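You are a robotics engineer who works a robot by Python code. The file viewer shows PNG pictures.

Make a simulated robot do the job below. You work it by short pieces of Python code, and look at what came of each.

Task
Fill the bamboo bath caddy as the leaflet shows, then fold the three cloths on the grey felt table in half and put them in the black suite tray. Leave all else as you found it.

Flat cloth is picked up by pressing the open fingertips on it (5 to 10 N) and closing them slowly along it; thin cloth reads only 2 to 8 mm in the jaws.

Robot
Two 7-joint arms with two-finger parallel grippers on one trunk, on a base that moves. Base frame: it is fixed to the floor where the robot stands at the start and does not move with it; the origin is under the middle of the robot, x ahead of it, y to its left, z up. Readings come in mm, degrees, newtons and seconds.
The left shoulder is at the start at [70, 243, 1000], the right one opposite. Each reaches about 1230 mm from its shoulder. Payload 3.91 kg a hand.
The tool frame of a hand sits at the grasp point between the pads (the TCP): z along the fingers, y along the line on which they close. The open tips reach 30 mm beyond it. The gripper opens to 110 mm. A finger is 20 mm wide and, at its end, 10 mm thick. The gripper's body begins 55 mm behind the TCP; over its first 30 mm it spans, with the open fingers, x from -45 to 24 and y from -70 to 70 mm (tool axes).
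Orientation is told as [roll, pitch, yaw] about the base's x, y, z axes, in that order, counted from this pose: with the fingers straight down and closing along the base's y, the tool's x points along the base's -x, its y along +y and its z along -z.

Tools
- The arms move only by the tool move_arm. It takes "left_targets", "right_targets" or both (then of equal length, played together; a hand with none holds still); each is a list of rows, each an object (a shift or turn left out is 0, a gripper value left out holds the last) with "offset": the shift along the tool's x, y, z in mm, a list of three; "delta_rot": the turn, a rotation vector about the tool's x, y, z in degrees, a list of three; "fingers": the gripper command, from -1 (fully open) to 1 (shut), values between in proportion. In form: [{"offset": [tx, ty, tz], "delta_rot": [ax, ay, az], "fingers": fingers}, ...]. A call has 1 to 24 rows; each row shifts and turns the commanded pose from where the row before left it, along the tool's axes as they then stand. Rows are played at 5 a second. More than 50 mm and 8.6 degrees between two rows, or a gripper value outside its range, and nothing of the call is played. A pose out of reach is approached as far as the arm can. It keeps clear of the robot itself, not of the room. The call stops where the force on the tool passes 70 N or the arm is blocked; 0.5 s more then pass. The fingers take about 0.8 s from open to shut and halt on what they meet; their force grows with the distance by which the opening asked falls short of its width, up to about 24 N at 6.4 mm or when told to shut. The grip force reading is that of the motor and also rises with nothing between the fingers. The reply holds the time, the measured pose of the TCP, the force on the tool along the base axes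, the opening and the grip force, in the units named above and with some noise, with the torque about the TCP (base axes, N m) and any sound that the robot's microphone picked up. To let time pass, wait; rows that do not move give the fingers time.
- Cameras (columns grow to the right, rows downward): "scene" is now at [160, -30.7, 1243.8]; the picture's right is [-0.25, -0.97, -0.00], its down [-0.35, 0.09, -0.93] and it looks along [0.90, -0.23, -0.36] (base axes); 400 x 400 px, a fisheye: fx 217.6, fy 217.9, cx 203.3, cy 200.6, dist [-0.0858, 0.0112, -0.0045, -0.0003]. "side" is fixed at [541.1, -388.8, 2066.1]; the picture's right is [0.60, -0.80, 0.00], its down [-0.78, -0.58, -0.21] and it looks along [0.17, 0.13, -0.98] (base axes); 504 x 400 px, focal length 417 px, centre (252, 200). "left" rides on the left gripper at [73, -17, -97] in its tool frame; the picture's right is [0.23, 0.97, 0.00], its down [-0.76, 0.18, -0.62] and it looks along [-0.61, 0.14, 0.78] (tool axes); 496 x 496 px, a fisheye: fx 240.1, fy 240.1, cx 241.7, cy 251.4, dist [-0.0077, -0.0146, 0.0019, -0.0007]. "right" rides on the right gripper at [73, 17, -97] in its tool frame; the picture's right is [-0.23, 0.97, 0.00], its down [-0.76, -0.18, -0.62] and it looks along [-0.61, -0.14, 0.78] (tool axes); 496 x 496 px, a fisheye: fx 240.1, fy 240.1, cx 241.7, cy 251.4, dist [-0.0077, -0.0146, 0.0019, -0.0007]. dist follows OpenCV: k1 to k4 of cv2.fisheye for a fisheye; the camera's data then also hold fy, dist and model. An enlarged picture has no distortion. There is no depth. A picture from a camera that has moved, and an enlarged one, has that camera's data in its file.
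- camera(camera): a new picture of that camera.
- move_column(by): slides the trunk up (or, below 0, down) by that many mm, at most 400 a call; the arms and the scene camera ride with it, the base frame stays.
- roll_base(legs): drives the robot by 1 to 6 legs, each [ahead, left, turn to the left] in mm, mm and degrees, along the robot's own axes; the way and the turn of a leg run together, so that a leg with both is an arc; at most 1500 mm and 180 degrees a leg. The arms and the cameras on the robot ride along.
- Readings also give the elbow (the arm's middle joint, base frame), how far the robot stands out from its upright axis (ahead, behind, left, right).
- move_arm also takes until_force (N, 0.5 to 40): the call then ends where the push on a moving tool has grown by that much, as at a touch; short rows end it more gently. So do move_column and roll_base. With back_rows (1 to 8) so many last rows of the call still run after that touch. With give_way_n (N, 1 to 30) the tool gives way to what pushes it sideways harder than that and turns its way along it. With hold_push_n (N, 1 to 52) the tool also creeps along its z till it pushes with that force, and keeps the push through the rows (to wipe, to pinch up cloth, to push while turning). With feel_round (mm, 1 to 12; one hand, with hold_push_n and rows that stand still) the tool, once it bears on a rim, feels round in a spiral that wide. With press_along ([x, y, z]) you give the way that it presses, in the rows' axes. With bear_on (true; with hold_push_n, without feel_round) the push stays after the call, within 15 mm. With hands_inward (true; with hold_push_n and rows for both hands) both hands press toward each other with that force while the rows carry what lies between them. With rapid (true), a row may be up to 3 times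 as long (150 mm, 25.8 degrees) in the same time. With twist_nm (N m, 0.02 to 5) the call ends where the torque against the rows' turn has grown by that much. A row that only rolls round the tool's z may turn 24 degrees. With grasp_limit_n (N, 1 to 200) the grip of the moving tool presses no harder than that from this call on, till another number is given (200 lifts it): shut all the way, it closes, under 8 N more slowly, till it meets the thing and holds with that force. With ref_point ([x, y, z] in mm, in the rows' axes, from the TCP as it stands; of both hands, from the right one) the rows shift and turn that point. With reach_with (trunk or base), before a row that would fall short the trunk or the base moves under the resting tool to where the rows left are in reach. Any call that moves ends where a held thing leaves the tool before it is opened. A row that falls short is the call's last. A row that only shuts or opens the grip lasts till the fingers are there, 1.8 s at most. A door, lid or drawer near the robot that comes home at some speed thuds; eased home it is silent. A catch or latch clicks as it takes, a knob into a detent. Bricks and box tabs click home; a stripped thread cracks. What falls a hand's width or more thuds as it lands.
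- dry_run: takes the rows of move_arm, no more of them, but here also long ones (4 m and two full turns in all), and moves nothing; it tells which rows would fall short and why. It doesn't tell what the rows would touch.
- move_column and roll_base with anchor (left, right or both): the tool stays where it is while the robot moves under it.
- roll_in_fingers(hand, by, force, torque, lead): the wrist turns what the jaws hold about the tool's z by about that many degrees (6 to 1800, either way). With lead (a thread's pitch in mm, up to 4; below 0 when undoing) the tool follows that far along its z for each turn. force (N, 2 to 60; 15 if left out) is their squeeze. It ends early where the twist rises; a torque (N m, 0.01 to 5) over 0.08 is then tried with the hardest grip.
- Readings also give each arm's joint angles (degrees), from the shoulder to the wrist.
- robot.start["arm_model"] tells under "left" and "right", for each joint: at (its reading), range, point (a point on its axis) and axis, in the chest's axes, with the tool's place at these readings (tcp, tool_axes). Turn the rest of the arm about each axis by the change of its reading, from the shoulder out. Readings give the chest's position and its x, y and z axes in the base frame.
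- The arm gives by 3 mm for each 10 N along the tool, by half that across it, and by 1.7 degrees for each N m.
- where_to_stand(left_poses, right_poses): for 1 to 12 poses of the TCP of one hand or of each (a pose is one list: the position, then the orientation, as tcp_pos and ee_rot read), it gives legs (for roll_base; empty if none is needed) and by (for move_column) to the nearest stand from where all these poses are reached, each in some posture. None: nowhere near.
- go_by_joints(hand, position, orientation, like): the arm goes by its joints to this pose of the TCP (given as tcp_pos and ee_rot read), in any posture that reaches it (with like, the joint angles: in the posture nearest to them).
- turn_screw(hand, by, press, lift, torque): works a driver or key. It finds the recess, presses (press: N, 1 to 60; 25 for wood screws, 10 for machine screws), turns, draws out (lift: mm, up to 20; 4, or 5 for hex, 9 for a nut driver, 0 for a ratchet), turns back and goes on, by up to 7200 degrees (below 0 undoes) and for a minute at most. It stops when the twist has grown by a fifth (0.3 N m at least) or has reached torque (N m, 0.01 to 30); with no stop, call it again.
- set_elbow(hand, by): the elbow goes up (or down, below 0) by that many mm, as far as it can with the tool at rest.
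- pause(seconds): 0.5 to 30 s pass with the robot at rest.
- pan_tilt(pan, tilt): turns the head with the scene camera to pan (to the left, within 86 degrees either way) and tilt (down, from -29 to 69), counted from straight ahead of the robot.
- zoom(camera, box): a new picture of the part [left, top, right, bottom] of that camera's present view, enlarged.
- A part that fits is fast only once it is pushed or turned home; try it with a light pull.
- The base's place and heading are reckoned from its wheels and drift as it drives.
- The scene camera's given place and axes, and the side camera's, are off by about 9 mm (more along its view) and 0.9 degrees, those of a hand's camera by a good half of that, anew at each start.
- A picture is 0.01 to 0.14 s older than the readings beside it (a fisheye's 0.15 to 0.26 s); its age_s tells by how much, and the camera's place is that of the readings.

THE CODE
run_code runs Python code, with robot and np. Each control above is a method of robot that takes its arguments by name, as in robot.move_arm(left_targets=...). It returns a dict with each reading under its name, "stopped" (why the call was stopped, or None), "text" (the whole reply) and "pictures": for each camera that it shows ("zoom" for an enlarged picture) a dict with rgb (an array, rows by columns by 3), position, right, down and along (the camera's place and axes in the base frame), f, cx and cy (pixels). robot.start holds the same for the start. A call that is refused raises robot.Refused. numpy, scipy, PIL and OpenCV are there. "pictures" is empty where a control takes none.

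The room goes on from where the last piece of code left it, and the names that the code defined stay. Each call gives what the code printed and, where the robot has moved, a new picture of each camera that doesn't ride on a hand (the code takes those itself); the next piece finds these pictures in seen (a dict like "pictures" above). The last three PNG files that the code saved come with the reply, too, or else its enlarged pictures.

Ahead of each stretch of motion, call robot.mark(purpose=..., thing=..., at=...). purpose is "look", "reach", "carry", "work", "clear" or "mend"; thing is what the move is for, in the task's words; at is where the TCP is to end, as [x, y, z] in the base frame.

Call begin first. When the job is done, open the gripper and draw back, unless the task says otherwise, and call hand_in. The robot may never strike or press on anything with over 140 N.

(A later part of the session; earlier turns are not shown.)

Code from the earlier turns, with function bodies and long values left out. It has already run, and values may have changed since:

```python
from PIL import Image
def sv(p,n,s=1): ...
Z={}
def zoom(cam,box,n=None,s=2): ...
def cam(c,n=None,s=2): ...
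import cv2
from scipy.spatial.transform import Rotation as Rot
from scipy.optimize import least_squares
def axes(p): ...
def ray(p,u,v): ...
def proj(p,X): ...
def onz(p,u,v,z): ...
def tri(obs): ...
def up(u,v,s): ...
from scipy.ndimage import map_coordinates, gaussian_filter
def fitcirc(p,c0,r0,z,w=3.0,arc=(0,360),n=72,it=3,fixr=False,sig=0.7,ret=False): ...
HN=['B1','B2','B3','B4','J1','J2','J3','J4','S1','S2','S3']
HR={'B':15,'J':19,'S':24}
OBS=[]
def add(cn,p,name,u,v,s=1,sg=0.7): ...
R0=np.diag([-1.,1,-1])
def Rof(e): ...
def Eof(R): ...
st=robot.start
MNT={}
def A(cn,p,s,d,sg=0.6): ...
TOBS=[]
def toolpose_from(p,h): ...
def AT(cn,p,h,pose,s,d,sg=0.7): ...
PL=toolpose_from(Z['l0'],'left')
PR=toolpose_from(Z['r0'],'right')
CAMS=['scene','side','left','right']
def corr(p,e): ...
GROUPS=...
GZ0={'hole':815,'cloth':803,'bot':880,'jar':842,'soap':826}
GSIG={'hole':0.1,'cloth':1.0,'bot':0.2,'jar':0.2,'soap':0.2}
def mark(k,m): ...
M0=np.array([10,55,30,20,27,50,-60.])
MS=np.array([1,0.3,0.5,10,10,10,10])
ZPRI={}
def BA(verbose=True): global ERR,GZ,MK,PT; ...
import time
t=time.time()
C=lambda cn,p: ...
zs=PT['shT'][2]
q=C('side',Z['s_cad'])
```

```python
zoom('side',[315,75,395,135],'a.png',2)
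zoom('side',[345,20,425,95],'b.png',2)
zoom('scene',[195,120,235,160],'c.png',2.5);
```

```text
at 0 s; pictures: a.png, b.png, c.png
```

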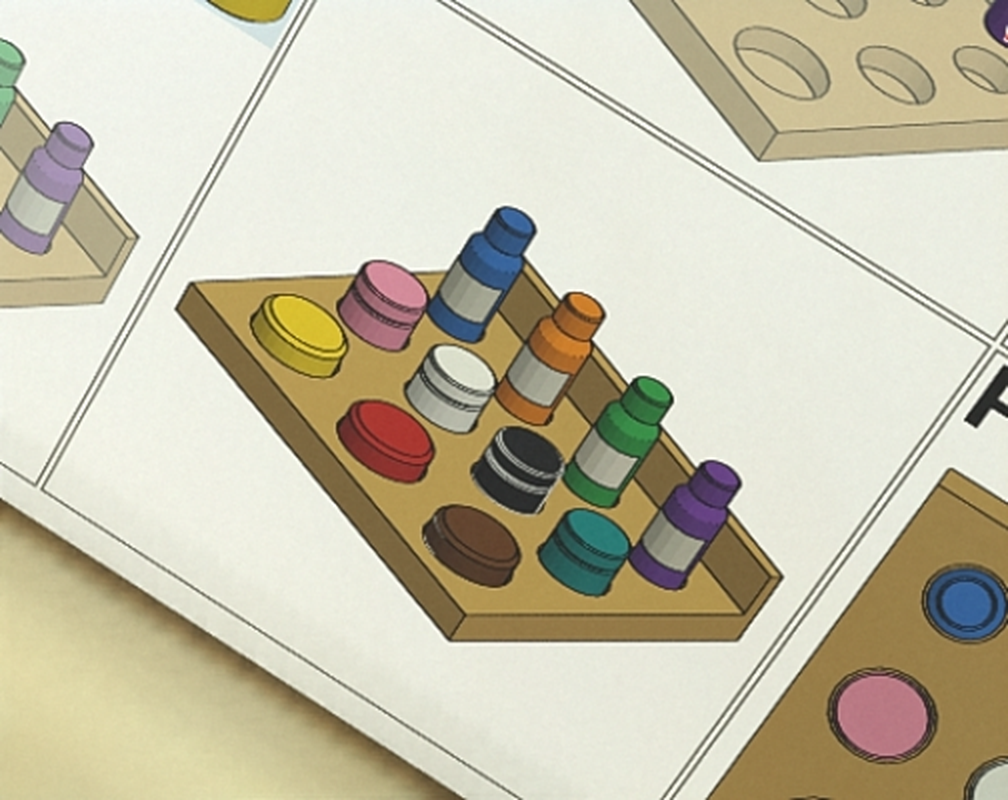

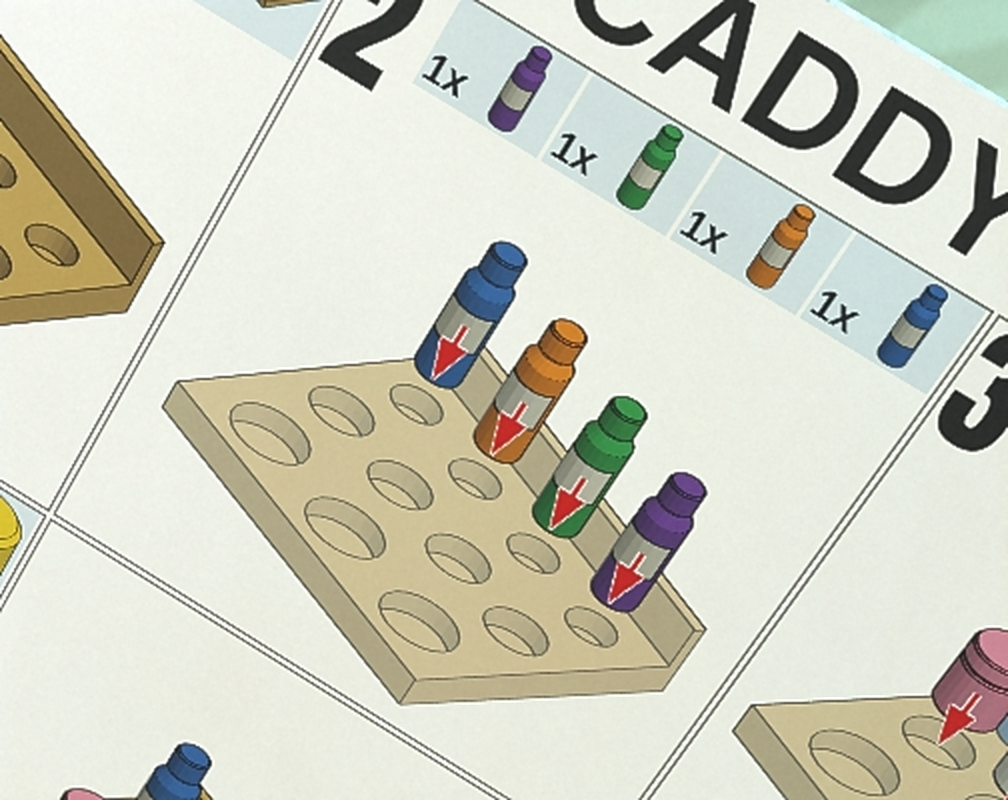

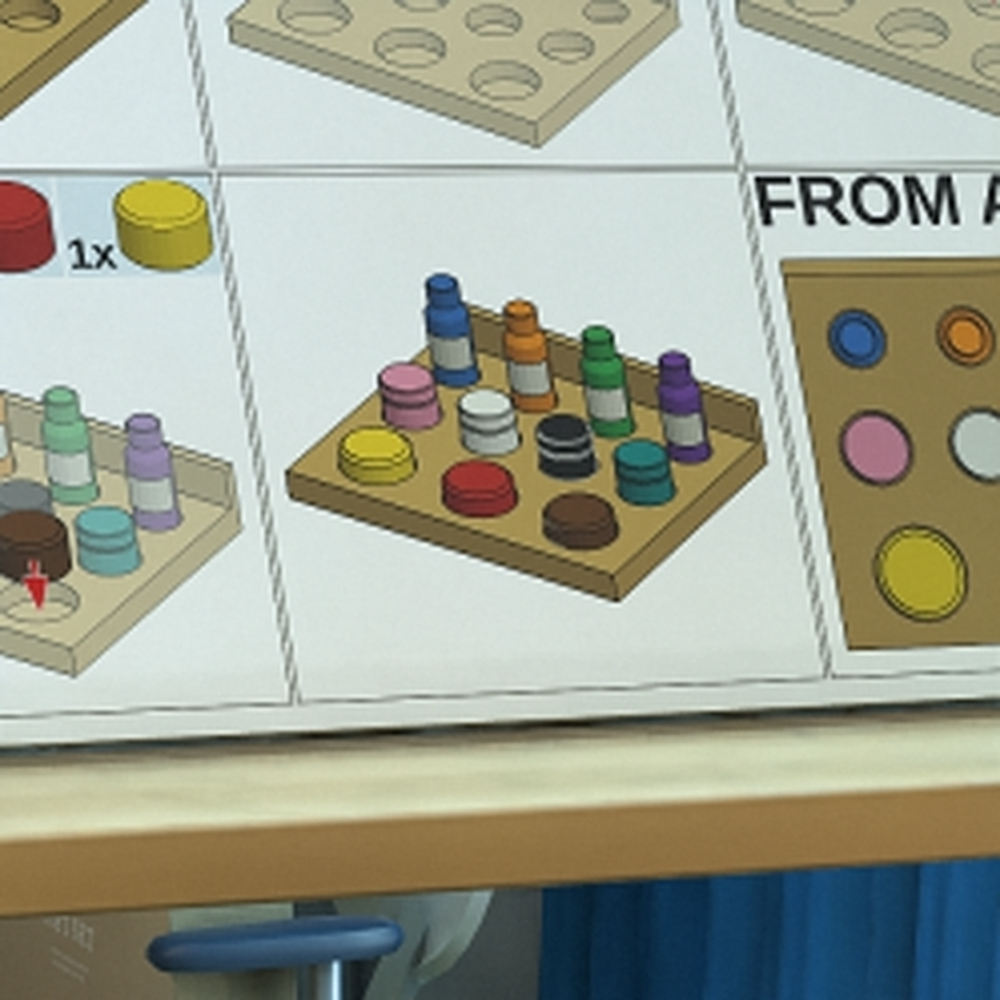

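```python
def raydist(q,u,v,c):
    d=ray(q,u,v); o=q['position']; n=np.array([-d[1],d[0]]); n/=np.linalg.norm(n); return float((np.array(c[:2])-o[:2])@n)
def zat(q,u,v,c,r):
    d=ray(q,u,v); o=q['position']; h=np.linalg.norm(d[:2]); s=((np.array(c[:2])-o[:2])@d[:2]/h+r)/h; return o[2]+s*d[2]
q=C('scene',Z['sc_A'])
for n,a,b,c,r in [('purple',(257,520),(354,520),(308,569),13.5),('green',(141,370),(232,370),(190,423),13.5),('mud',(473,720),(608,710),(541,774),17.5),('cocoa',(730,630),(894,625),(812,694),22.5),('pink',(703,480),(825,480),(764,531),17.5)]:
    print(n,raydist(q,*up(*a,2.5),PT[n]),raydist(q,*up(*b,2.5),PT[n]),zat(q,*up(*c,2.5),PT[n],-r))
q=C('scene',Z['sc_cad'])
print('floor',zat(q,*up(300,480,2.5),PT['S1'],24.3),zat(q,*up(452,441,2.5),PT['S2'],24.3),'caddy bottom',zat(q,*up(262,631,2.5),PT['cadNL'],0))
q=C('scene',Z['sc_B']); q2=C('side',Z['s_B'])
print('wall',tri([(q,*up(374,677,2.5)),(q2,*up(93,503,2))]))
LAST={'r':robot.start}
CMD={h:(np.array(st[h+'_tcp_pos']),Rof(st[h+'_ee_rot'])) for h in ['left','right']}
def pose(h,r=None):
    r=r or LAST['r']; return np.array(r[h+'_tcp_pos'],float),Rof(r[h+'_ee_rot'])
def rows_from(p0,Ra,poses):
    rows=[]
    for p,R,g in poses:
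        row={'offset':(Ra.T@(np.array(p)-p0)).round(3).tolist(),'delta_rot':np.degrees(Rot.from_matrix(Ra.T@R).as_rotvec()).round(4).tolist()}
        if g is not None: row['fingers']=float(np.clip(g,-1,1))
        rows.append(row); p0=np.array(p,float); Ra=R
    return rows
def dry(h,ps):
    r=robot.dry_run(**{h+'_targets':rows_from(*CMD[h],[(p,Rof(e),None) for p,e in ps])}); print(r['text'])
print(Rof([0,-30,0])[:,2])
E=[0,-30,0]
dry('left',[([875,-40,850],E),([628,-484,880],E),([972,-11,850],E),([628,-426,850],E),([810,-460,850],E),([930,-395,830],E),([570,-486,830],E),([975,-148,828],E),([505,-476,830],E),([502,-326,830],E)])
```

```text
purple -13.459230030131497 14.141171392487793 779.9539550045333
green -14.474401045653368 13.466435052551077 780.0503063965373
mud -18.173031726207675 17.112200171586885 780.7945586386176
cocoa -23.2679416402131 22.02335453357407 781.0927320234305
pink -18.554732512769387 18.06377547292786 781.3519612142308
floor 783.6767465213347 783.3835289294846 caddy bottom 783.6641589762403
wall (array([ 669.887, -277.445,  826.916]), [0.0, 0.0])
[ 0.5    0.    -0.866]
every row is in reach
at 0 s; pictures: scene, side
```

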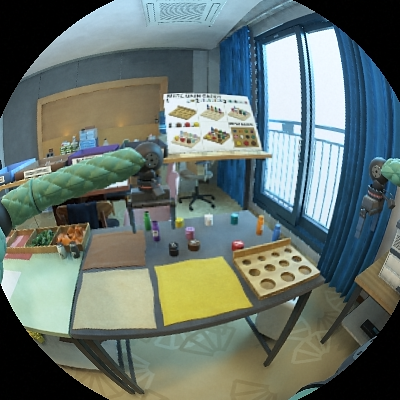

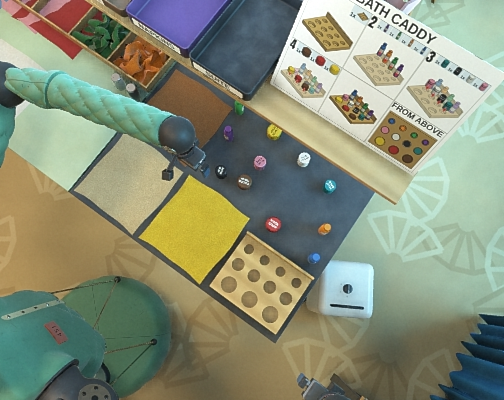

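```python
from scipy.spatial.transform import Slerp
def G(w): return 1-2*w/110.
def smooth(pts,rad=40):
    pts=[np.array(p,float) for p in pts]; out=[pts[0]]
    for i in range(1,len(pts)-1):
        a,b,c=pts[i-1:i+2]; la=np.linalg.norm(b-a); lc=np.linalg.norm(c-b)
        ra=min(rad,la*(0.5 if i>1 else 0.8)); rc=min(rad,lc*(0.5 if i<len(pts)-2 else 0.8))
        s=b+(a-b)*ra/la; e=b+(c-b)*rc/lc
        for t in np.linspace(0,1,15): out.append((1-t)**2*s+2*t*(1-t)*b+t*t*e)
    out.append(pts[-1]); return np.array(out)
def profile(n,ea=2,eb=3):
    v=np.ones(n)
    for i in range(n): v[i]=min(1,(i+0.8)/(ea+0.8),(n-1-i+0.6)/(eb+0.6))
    return np.cumsum(v)/v.sum()
def plan(p0,Ra,wps,R1=None,g=None,g0=None,step=44,rad=45,rspan=(0,1),gspan=(0,0.7),ea=2,eb=2,n=None):
    P=smooth([p0]+list(wps),rad); s=np.r_[0,np.cumsum(np.linalg.norm(np.diff(P,axis=0),axis=1))]
    R1=Ra if R1 is None else R1; rv=Rot.from_matrix(Ra.T@R1).as_rotvec(); ang=np.degrees(np.linalg.norm(rv))
    for k in ([n] if n else range(1,80)):
        u=profile(k,ea,eb); fr=np.clip((u-rspan[0])/(rspan[1]-rspan[0]),0,1)
        if np.diff(np.r_[0,u]).max()*s[-1]<=step and np.diff(np.r_[0,fr]).max()*ang<=8.0: break
    out=[]
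    for ui,f in zip(u,fr):
        p=np.array([np.interp(ui*s[-1],s,P[:,j]) for j in range(3)])
        gg=None
        if g is not None:
            fg=np.clip((ui-gspan[0])/(gspan[1]-gspan[0]),0,1); gg=g if g0 is None else g0+(g-g0)*fg
        out.append((p,Ra@Rot.from_rotvec(rv*f).as_matrix(),gg))
    return out
def show(r,hs=('left',)):
    for h in hs: print(h,'t',r['time_s'],'pos',r[h+'_tcp_pos'],'rot',r[h+'_ee_rot'],'F',r[h+'_ft_force'],'w',r[h+'_width'],'gf',r[h+'_grasp_force'],'elb',r[h+'_elbow'],'STOP' if r['stopped'] else '',r['stopped'] or '')
    ex=[l for l in r['text'].split('\n') if not l.startswith(('left_','right_','time_s','trunk t','robot x','stands','chest','head p'))]
    if ex: print(ex)
def play(h,poses,start=None,**kw):
    rows=rows_from(*(start or pose(h)),poses)
    while rows:
        r=robot.move_arm(**{h+'_targets':rows[:24]},**kw); LAST['r']=r; rows=rows[24:]
        if r['stopped']: break
    show(r,(h,)); return r
GW={'left':110,'right':110}
def go(h,wps,R1=None,w=None,kw={},**k):
    p0,Ra=pose(h); ps=plan(p0,Ra,wps,R1,None if w is None else G(w),G(GW[h]),**k)
    if w is not None: GW[h]=w
    return play(h,ps,**kw)
RT=Rof([0,-30,0]); ZT=RT[:,2]
ITEM={'purple':('bot','B4'),'green':('bot','B3'),'orange':('bot','B2'),'blue':('bot','B1'),'teal':('jar','J4'),'mud':('jar','J3'),'white':('jar','J2'),'pink':('jar','J1'),'cocoa':('soap','S3'),'rose':('soap','S2'),'lemon':('soap','S1')}
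DIA={'bot':27.7,'jar':35.7,'soap':45.6}; TIPZ={'bot':817.5,'jar':805.5,'soap':801}
def grasp_tcp(n): return np.array([PT[n][0]+6,PT[n][1],TIPZ[ITEM[n][0]]])-30*ZT
gp=grasp_tcp('purple'); print(gp)
robot.mark(purpose='reach',thing='purple bottle',at=gp.tolist())
r=go('left',[gp+[-42,0,42]],RT,w=54)
print(r.keys(),r['pictures'].keys())
rr=robot.camera(camera='left'); print(rr.keys()); Z['l1']=rr['pictures']['left']; sv(Z['l1'],'a.png',2)
print([cam('left')['position'] for i in range(4)],toolpose_from(Z['l1'],'left')[0])
```

```text
[880.811 -40.603 843.481]
left t 2.3 pos [837.7, -39.8, 886.2] rot [-0.2, -30.1, 0.2] F [-0.3, 0.2, 0.0] w 53.8 gf 0.1 elb [573.0, 438.0, 1053.0]  
["left joints allow a turn about the tool's z of: [250.0, -120.0]"]
dict_keys(['stopped', 'text', 'time_s', 'left_tcp_pos', 'left_ee_rot', 'left_ft_force', 'left_moment', 'left_width', 'left_grasp_force', 'left_joint angles', 'left_elbow', 'right_tcp_pos', 'right_ee_rot', 'right_ft_force', 'right_moment', 'right_width', 'right_grasp_force', 'right_joint angles', 'right_elbow', "left joints allow a turn about the tool's z of", 'trunk travel left (down, up)', 'robot x, y, heading', 'stands out', 'chest position', 'chest axes', 'head pan, tilt', 'pictures']) dict_keys([])
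dict_keys(['stopped', 'text', 'taken', 'pictures'])
[array([725.7, -55.8, 933.3]), array([725.7, -55.8, 933.3]), array([725.7, -55.8, 933.3]), array([725.7, -55.8, 933.3])] [837.43  -39.762 886.326]
at 2 s; pictures: scene, side, a.png
```

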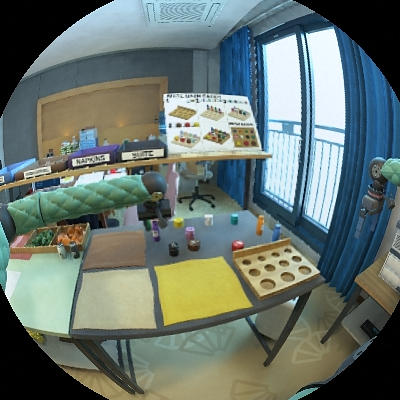

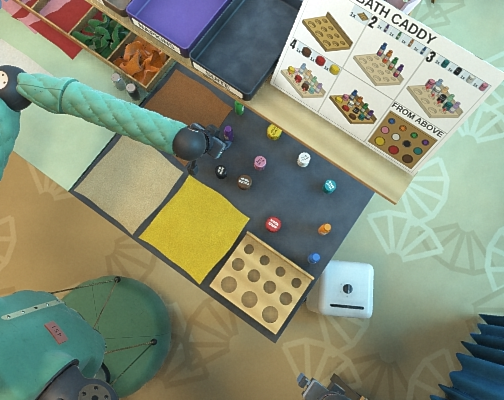

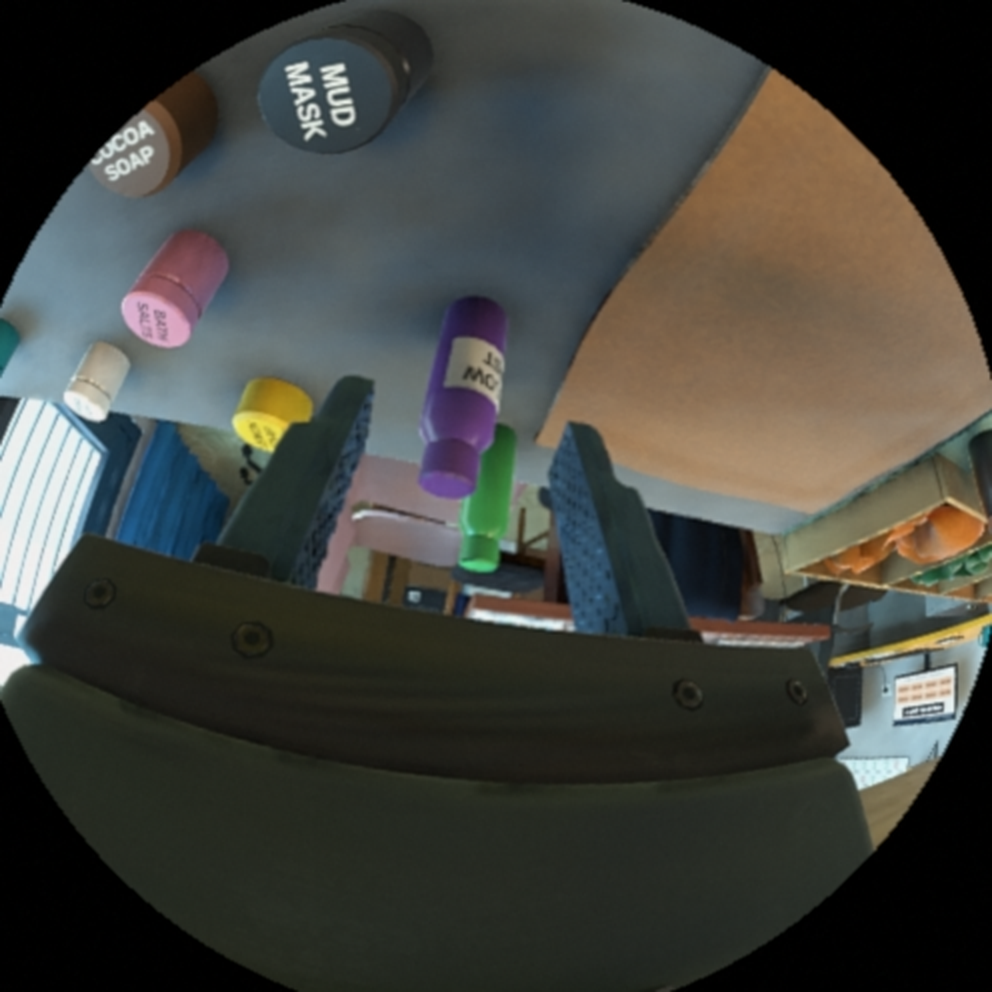

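```python
TZ=780.8
PROF={'bot':[(0,13.85),(60,13.85),(81.6,10.0)],'jar':[(0,17.85),(39,17.85)],'soap':[(0,22.8),(25,22.8),(27.9,20)]}
def circ(c,r,z,n=90):
    a=np.linspace(0,2*np.pi,n); return np.stack([c[0]+r*np.cos(a),c[1]+r*np.sin(a),np.full(n,z)],-1)
def overlay(q,curves,name,s=2,crop=None):
    im=np.array(Image.fromarray(q['rgb']).resize((int(q['rgb'].shape[1]*s),int(q['rgb'].shape[0]*s)),Image.LANCZOS))
    for cv_,col in curves:
        cv_=np.atleast_2d(cv_)
        if (((cv_-q['position'])@q['along'])<5).any(): continue
        uv=(proj(q,cv_)+.5)*s-.5
        for u,v in uv:
            if 0<=u<im.shape[1] and 0<=v<im.shape[0]: cv2.circle(im,(int(round(u*8)),int(round(v*8))),8,col,-1,cv2.LINE_AA,3)
    if crop: im=im[crop[1]:crop[3],crop[0]:crop[2]]
    Image.fromarray(im).save(name)
def itemcurves(n,c=None,z0=None):
    c=PT[n] if c is None else c; z0=TZ if z0 is None else z0
    return [(circ(c,r,z0+z,40),(255,255,0) if n not in('lemon','orange') else (255,0,0)) for z,r in PROF[ITEM[n][0]]]
Z['l1z']=zoom('left',[110,110,310,310])
overlay(C('left',Z['l1z']),sum([itemcurves(n) for n in ITEM],[])+[(PT['brnFR'],(255,0,0))],'a.png')
overlay(C('left',Z['l1']),sum([itemcurves(n) for n in ITEM],[])+[(PT['brnFR'],(255,0,0)),(PT['brnFL'],(255,0,0))],'b.png',3,(0,0,1000,900))
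Z['sc_tr2']=zoom('scene',[105,120,175,180],'c.png',2.5)
```

```text
at 2 s; pictures: a.png, b.png, c.png
```

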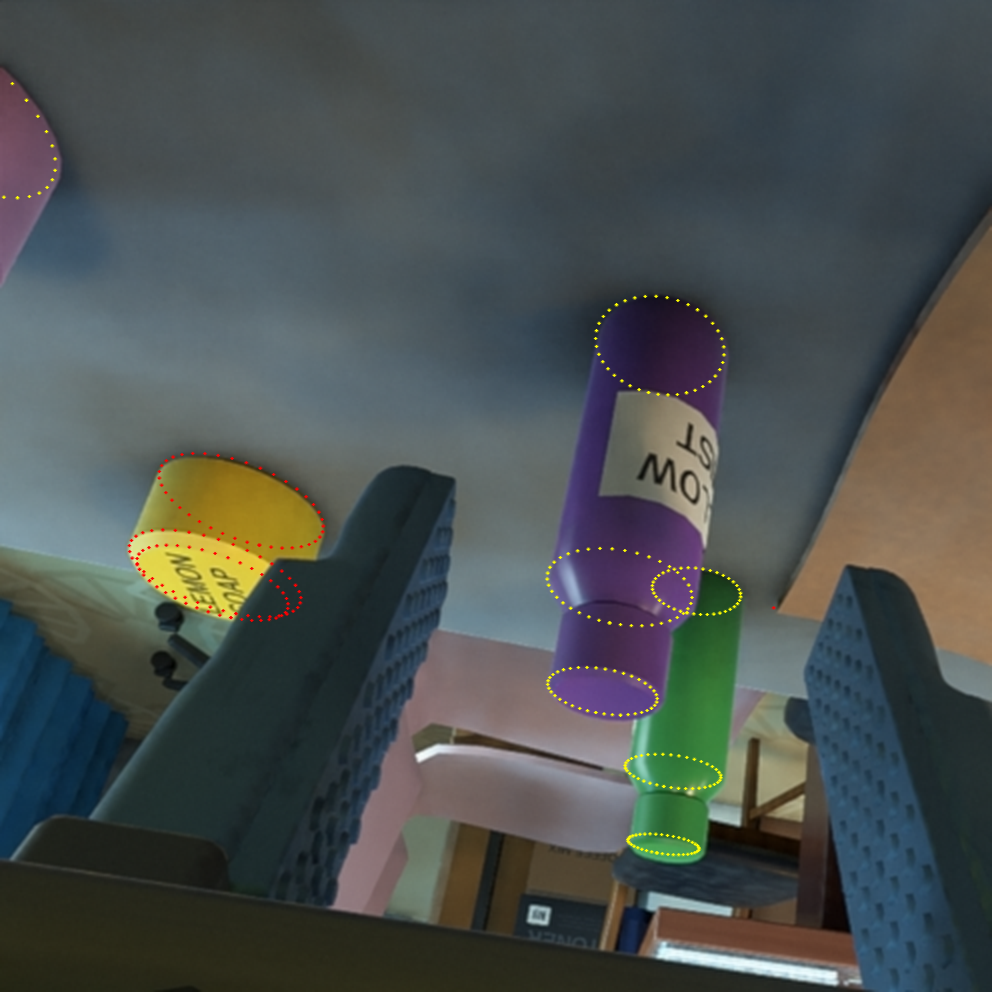

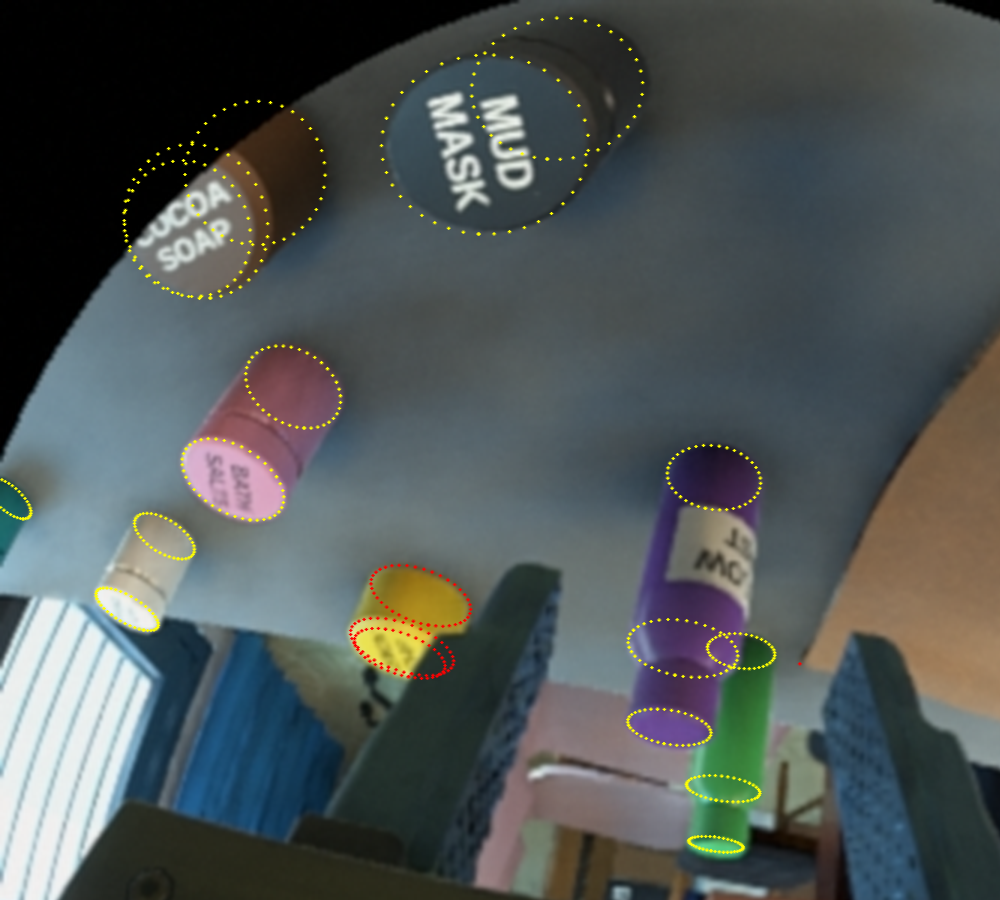

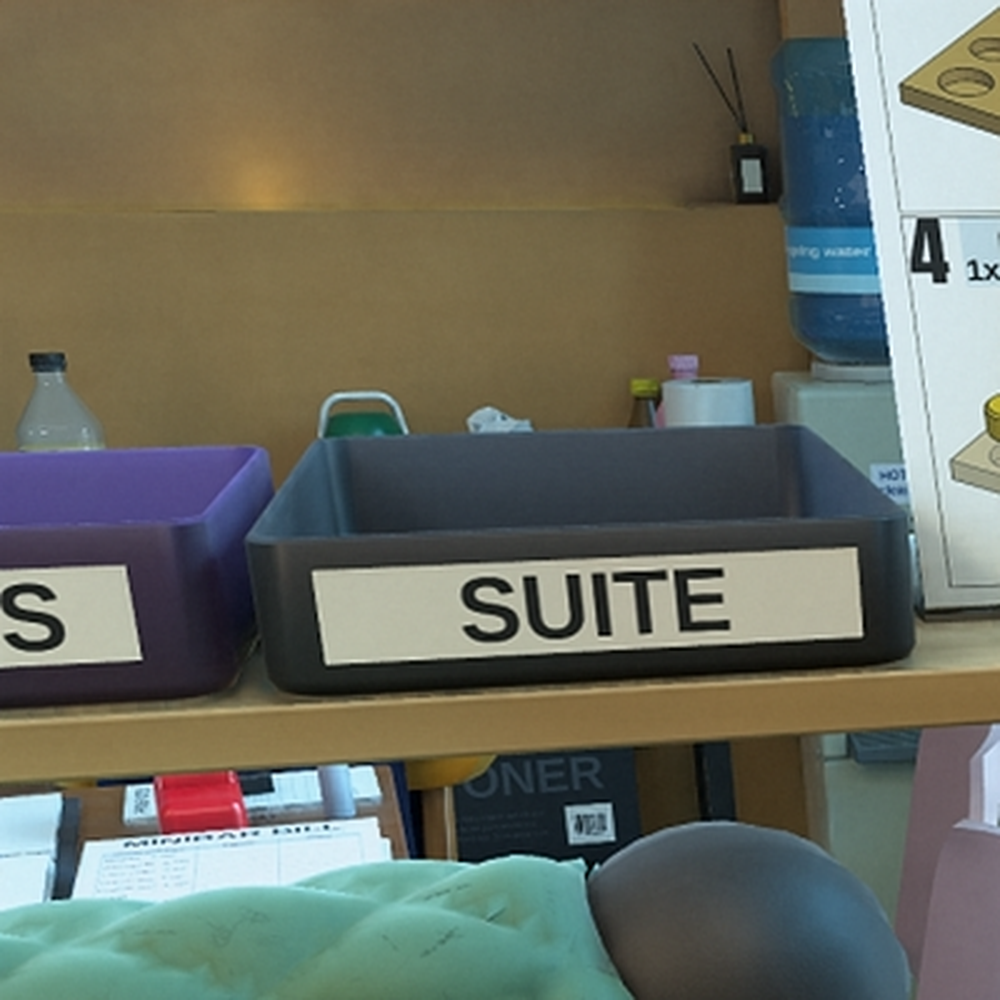

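```python
A('left',Z['l1z'],2,dict(purple=(608,694),green=(668,849),brnFR=(780,610)),1.0)
q=C('left',Z['l1'])
for n in ['mud','pink']:
    c,r_,e,m=fitcirc(q,PT[n],17.3,PT[n][2],w=2); print(n,c-PT[n],r_,e); add('left',Z['l1'],n,*proj(q,c),sg=0.7)
A('left',Z['l1'],3,dict(white=(128,610)),0.7)
AT('left',Z['l1'],'left',toolpose_from(Z['l1'],'left'),2,{'bo-':(99,593),'bo+':(797,691),'bi-':(252,638),'bi+':(688,694)},0.6)
BA(False); print(ERR['left'],PT['purple'],PT['green'],PT['B4'])
gp=grasp_tcp('purple')
r=go('left',[gp+[-15,0,18],gp],RT,step=22,ea=1,eb=2)
robot.move_arm
r=play('left',[(*pose('left'),G(20))]); GW['left']=20
Z['l2z']=zoom('left',[130,130,330,330],'a.png')
```

```text
mud [0.026 0.661 0.   ] 17.234617070338352 0.19595986190189407
pink [-0.048  0.081  0.   ] 18.17646394204026 0.23087604929070693
cost 25.11141969898282 335 GZ {'hole': np.float64(801.9), 'cloth': np.float64(785.0), 'bot': np.float64(862.9), 'jar': np.float64(820.4), 'soap': np.float64(809.3)}
[]
[ 3.724  2.082  8.734  0.417  0.118 -0.249] [888.825 -39.98  862.949] [984.704  -9.863 862.965] [ 641.1   -484.462  801.922]
left t 3.8 pos [880.0, -40.2, 844.2] rot [0.0, -29.9, 0.2] F [-0.1, 0.0, -0.2] w 53.8 gf 0.3 elb [580.0, 423.0, 1031.0]  
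["left joints allow a turn about the tool's z of: [250.0, -150.0]"]
left t 5.0 pos [880.4, -40.5, 843.7] rot [0.1, -29.8, 0.1] F [-0.2, -0.2, -0.2] w 26.6 gf 23.6 elb [580.0, 422.0, 1031.0]  
["left joints allow a turn about the tool's z of: [250.0, -150.0]"]
at 5 s; pictures: scene, side, a.png
```

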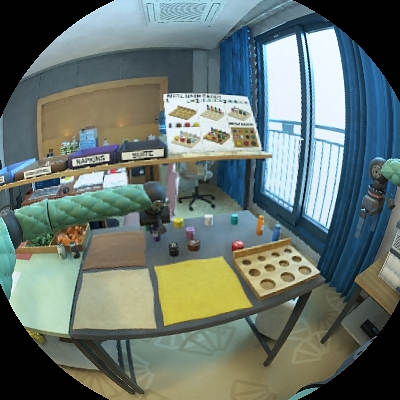

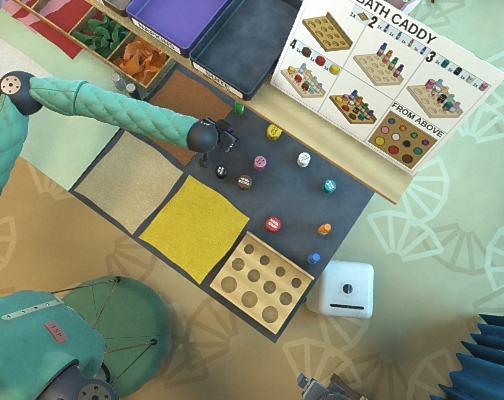

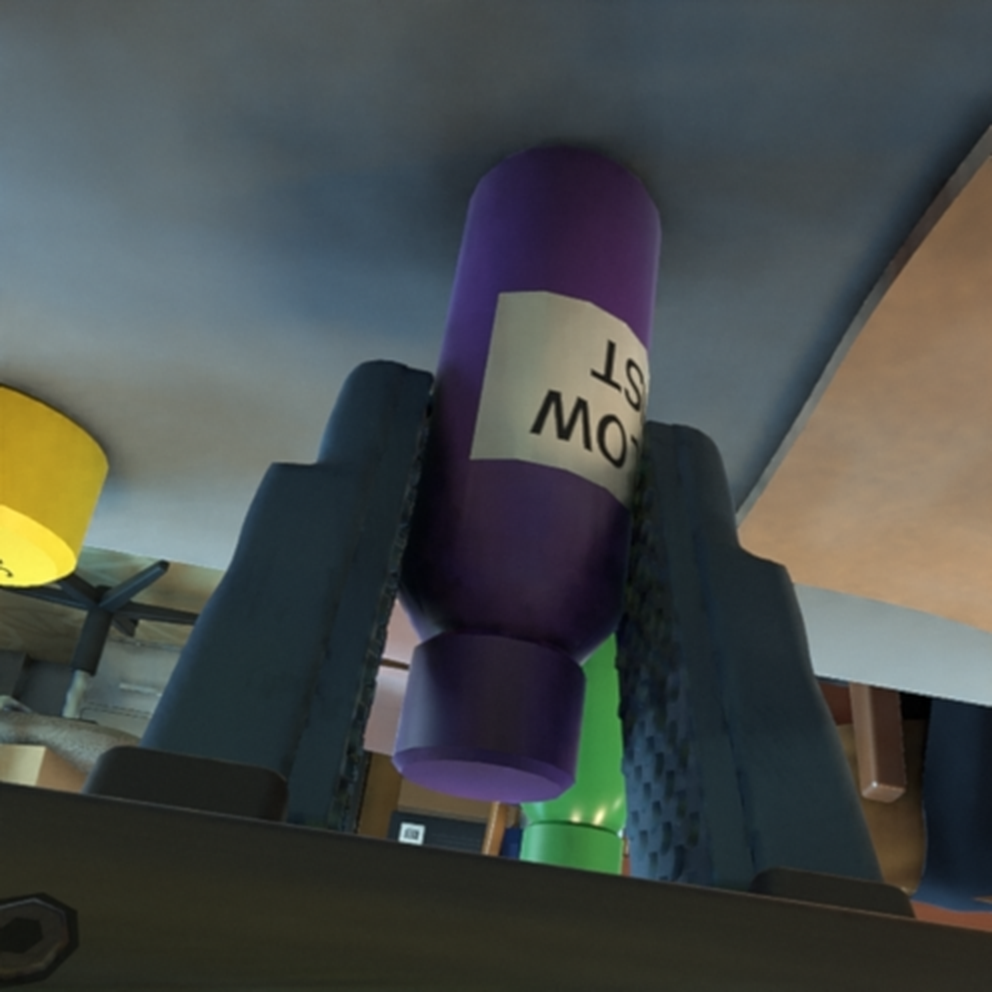

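```python
HELD={}
def note_held(n,h='left'):
    p,R=pose(h); b=np.array([PT[n][0],p[1]+0.0,TZ]); HELD['n']=n; HELD['b']=R.T@(b-p); HELD['ax']=R.T@np.array([0,0,1.]); print('held bottom in tool',HELD['b'],HELD['ax'])
def tcp_for(b,R=None): 
    R=RT if R is None else R
    return np.array(b)-R@HELD['b']
note_held('purple')
hv=tcp_for([*PT['B4'][:2],GZ['hole']+6]); print(hv)
robot.mark(purpose='carry',thing='purple bottle',at=(hv-[0,0,22]).tolist())
p0=pose('left')[0]
r=go('left',[p0+[-8,-5,66],[hv[0],hv[1]+5,912],hv],RT,rad=50)
Z['h1']=cam('left'); Z['h1z']=zoom('left',[130,60,350,280])
def heldcurves(h='left'):
    p,R=pose(h); b=p+R@HELD['b']; return itemcurves(HELD['n'],b,b[2])
def holecurves(): return [(circ(PT[k],HR[k[0]]+.3,GZ['hole'],50),(255,0,0)) for k in HN]
overlay(C('left',Z['h1z']),heldcurves()+holecurves(),'a.png')
overlay(C('left',Z['h1']),heldcurves()+holecurves(),'b.png')
```

```text
held bottom in tool [23.949 -0.117 58.769] [-0.497  0.002 -0.868]
[ 632.456 -484.345  870.793]
left t 8.7 pos [629.6, -482.9, 869.8] rot [0.2, -29.8, -0.4] F [-0.4, 0.0, -0.5] w 26.6 gf 23.8 elb [562.0, 24.0, 1060.0]  
["left joints allow a turn about the tool's z of: [230.0, -80.0]"]
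at 9 s; pictures: scene, side, a.png, b.png
```

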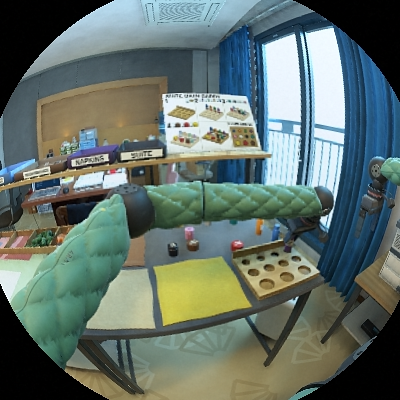

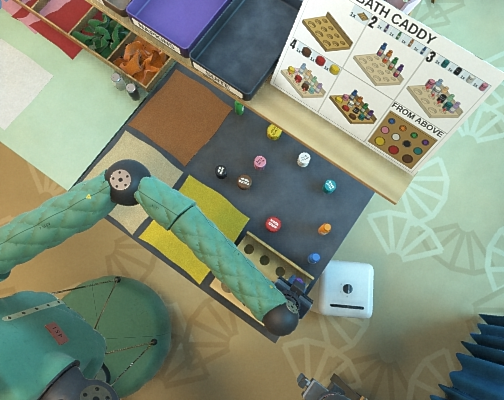

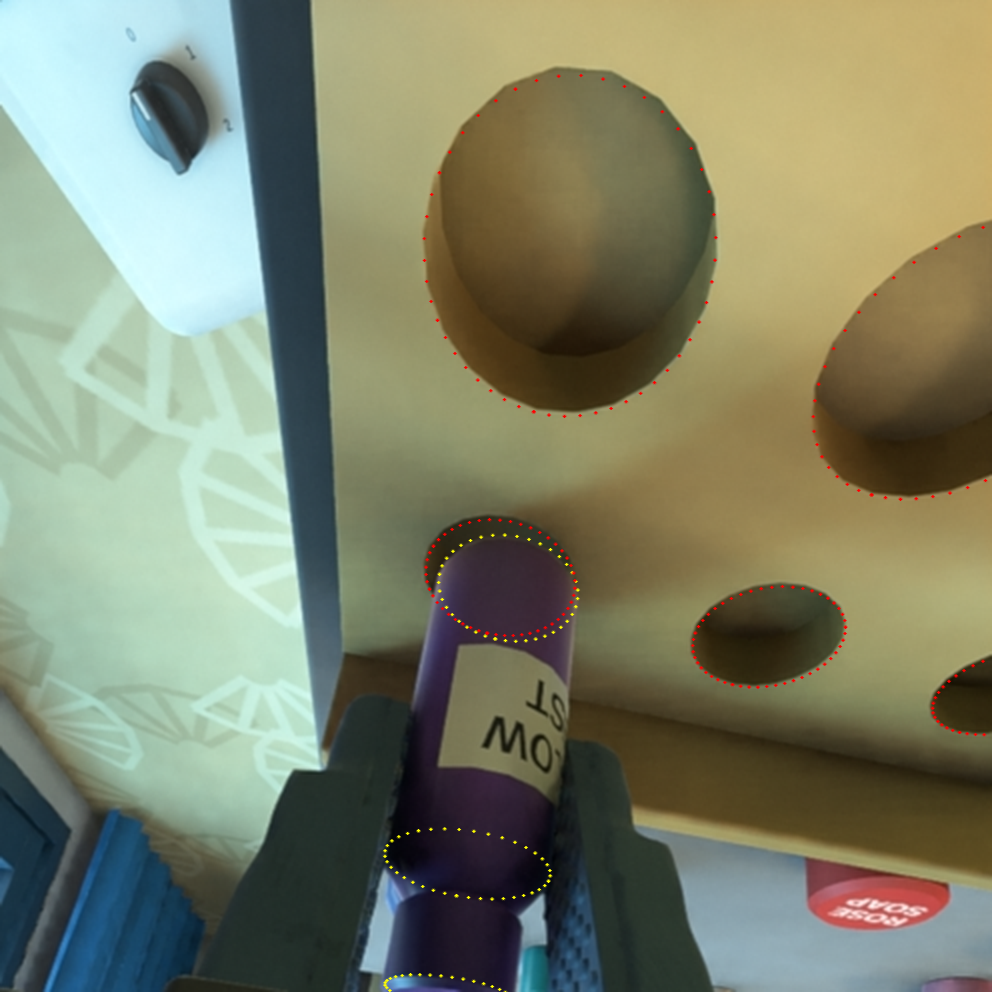

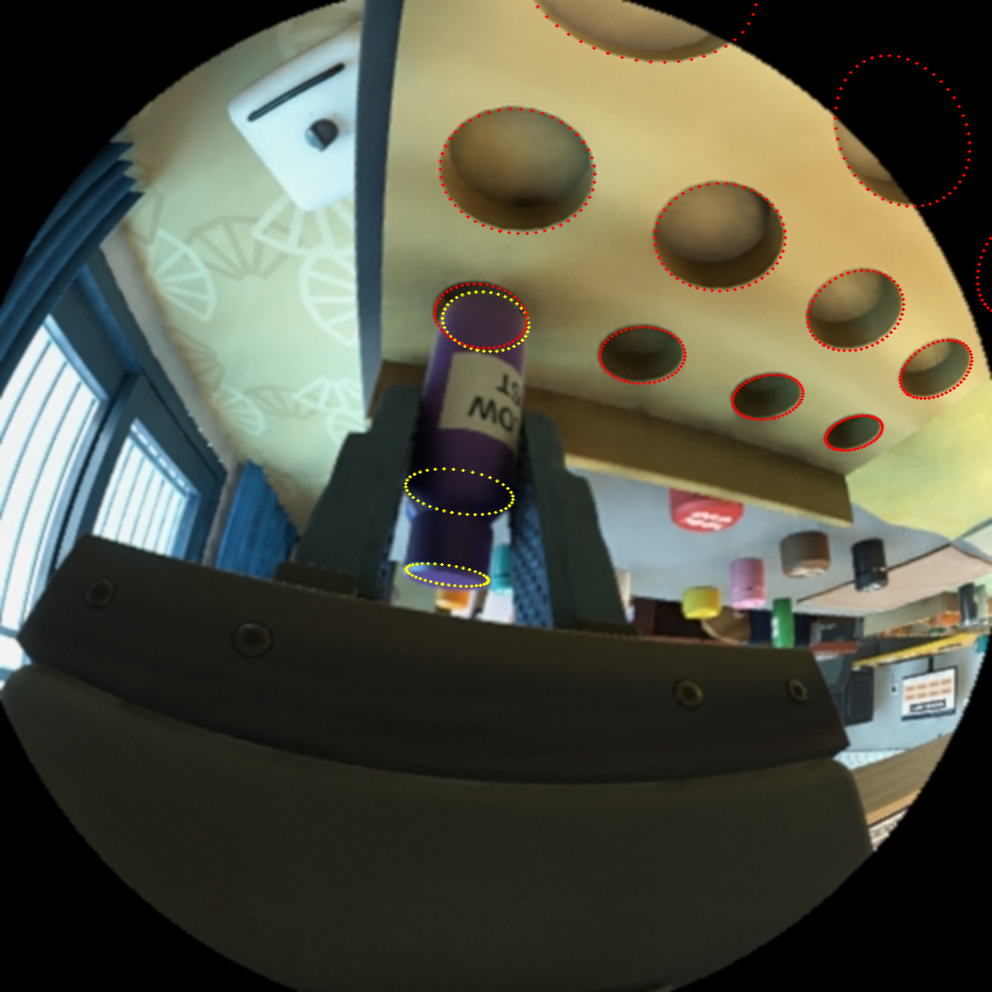

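```python
def edgesearch(q,im,X,N,w):
    ts=np.linspace(-w,w,41); out=[]
    for x,n in zip(X,N):
        uv=proj(q,x+ts[:,None]*n)
        if uv.min()<1 or uv[:,0].max()>im.shape[1]-2 or uv[:,1].max()>im.shape[0]-2: out.append(None); continue
        if q.get('model')=='fisheye' and np.hypot(uv[:,0]-247.5,uv[:,1]-247.5).max()>245: out.append(None); continue
        v=np.stack([map_coordinates(im[...,i],[uv[:,1],uv[:,0]],order=3,prefilter=False) for i in range(3)],-1)
        g=np.linalg.norm(np.gradient(v,axis=0),axis=1); j=np.argmax(g)
        out.append(uv[j] if 0<j<40 else None)
    return out
def prep(q,sig=0.7):
    im=np.sqrt(q['rgb'].astype(float)+4); return np.stack([gaussian_filter(im[...,i],sig) for i in range(3)],-1)
FILLED=set()
def fitcaddy(q,holes,target,d0=(0,0,0),zs=0.5):
    im=prep(q); d=np.array(d0,float)
    for w in (3,1.6,1.2):
        U=[];Cc=[];Rr=[]
        for k in holes:
            an=np.radians(np.arange(0,360,6.)) if k!=target else np.radians(np.arange(115,246,3.))
            N=np.stack([np.cos(an),np.sin(an),0*an],-1); c=np.array([*PT[k][:2],GZ['hole']]); r=HR[k[0]]+.3
            for uv in edgesearch(q,im,c+d+r*N,N,w):
                if uv is not None: U.append(ray(q,*uv)); Cc.append(c); Rr.append(r)
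        U=np.array(U);Cc=np.array(Cc);Rr=np.array(Rr)
        def f(x):
            P=q['position']+U*((GZ['hole']+x[2]-q['position'][2])/U[:,2])[:,None]
            return np.r_[np.linalg.norm(P[:,:2]-Cc[:,:2]-x[:2],axis=1)-Rr,x[2]*0.2/zs]
        s=least_squares(f,d,loss='cauchy',f_scale=0.25); d=s.x
    return d,float(np.median(np.abs(s.fun))),len(U)
def fitfoot(q,b,r,hmax=22,fitr=False):
    # foot of an upright cylinder: near rim of its bottom and both side outlines
    im=prep(q); d=np.zeros(3); o=q['position']
    for w in (2.5,1.3):
        c=b+[d[0],d[1],0]; a0=np.arctan2(o[1]-c[1],o[0]-c[0]); D=np.hypot(*(o-c)[:2]); at=np.arccos(r/D)
        an=a0+np.radians(np.arange(-70,71,4.)); N=np.stack([np.cos(an),np.sin(an),0*an],-1)
        U1=np.array([ray(q,*uv) for uv in edgesearch(q,im,c+r*N,N,w) if uv is not None])
        U2=[];S=[]
        for sg in (1,-1):
            n=np.array([np.cos(a0+sg*at),np.sin(a0+sg*at),0]); hs=np.linspace(3,hmax,14)
            for uv in edgesearch(q,im,c+r*n+hs[:,None]*[0,0,1],np.tile(n,(14,1)),w):
                if uv is not None: U2.append(ray(q,*uv))
        U2=np.array(U2)
        def f(x):
            c=b[:2]+x[:2]; P=o+U1*((b[2]-o[2])/U1[:,2])[:,None]; rr=r+x[2]
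            n2=np.stack([-U2[:,1],U2[:,0]],-1); n2/=np.linalg.norm(n2,axis=1)[:,None]
            return np.r_[np.linalg.norm(P[:,:2]-c,axis=1)-rr,np.abs(n2@(c-o[:2]))-rr,x[2]*(0.3 if fitr else 5)]
        s=least_squares(f,d,loss='cauchy',f_scale=0.25); d=s.x
    return d,float(np.median(np.abs(s.fun))),len(U1),len(U2)
q=C('left',Z['h1']); qz=C('left',Z['h1z'])
print(fitcaddy(q,['B4','B3','J4','J3','B2','J2'],'B4'),fitcaddy(qz,['B4','B3','J4','J3'],'B4'),fitcaddy(qz,['B4'],'B4',zs=0.01))
p,R=toolpose_from(Z['h1'],'left'); print(p,Eof(R)); b=p+R@HELD['b']; print(b,fitfoot(qz,b,13.85,fitr=True),fitfoot(qz,b,13.85))
p2,R2=toolpose_from(Z['l2z'],'left'); b2=p2+R2@HELD['b']; print(b2,fitfoot(C('left',Z['l2z']),b2,13.85,fitr=True))
for k in ['J4','B3']: print([ (z,fitcirc(qz,PT[k],HR[k[0]]+.3,z,w=1.5,arc=(-50,50),fixr=True,n=30)[0][:2]-PT[k][:2]) for z in (786,788,790)])
```

```text
(array([ 0.068, -0.238, -1.144]), 0.13700897423881386, 344) (array([-0.269, -0.175, -0.587]), 0.11962586767226036, 196) (array([-0.889, -0.265, -0.   ]), 0.056699732828322524, 43)
[ 629.416 -482.801  869.892] [  0.198 -29.814  -0.415]
[ 637.853 -482.771  806.993] (array([-0.429, -0.201, -0.685]), 0.15064597047175798, 32, 27) (array([ 0.295,  0.058, -0.011]), 0.40307952685918735, 32, 27)
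[888.566 -40.305 780.905] (array([ 0.888, -0.102, -0.008]), 0.23397223464414196, 31, 27)
[(786, array([0.749, 0.042])), (788, array([-0.511, -0.063])), (790, array([-1.767, -0.16 ]))]
[(786, array([-0.686, -1.849])), (788, array([-0.196,  0.299])), (790, array([-0.357,  0.376]))]
at 9 s; pictures: none, as the robot has not moved
```

```python
def insert(dx,dy,down,h='left',F=4):
    p,R=pose(h); a=p+[dx,dy,-1.5]
    ps=[(a,R,None)]+[(a-[0,0,z],R,None) for z in np.linspace(0,down-1.5,int(np.ceil((down-1.5)/4.8))+1)[1:]]
    r=play(h,ps,until_force=F); print('went down',p[2]-pose(h)[0][2],'of',down); return r
r=insert(2.7,-1.8,21)
Z['h2z']=zoom('left',[130,60,350,280],'a.png')
```

```text
left t 10.6 pos [633.1, -484.8, 851.7] rot [0.1, -30.2, -0.3] F [-0.2, -0.3, -0.3] w 26.6 gf 23.9 elb [563.0, 22.0, 1049.0] STOP stopped in row 6 (left hand): the force on the tool changed by as much as was asked; the commanded pose now lies on the row's line, as far along as the tool got
["left joints allow a turn about the tool's z of: [190.0, -80.0]", "stopped in row 6 (left hand): the force on the tool changed by as much as was asked; the commanded pose now lies on the row's line, as far along as the tool got"]
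went down 18.09999999999991 of 21
at 11 s; pictures: scene, side, a.png
```

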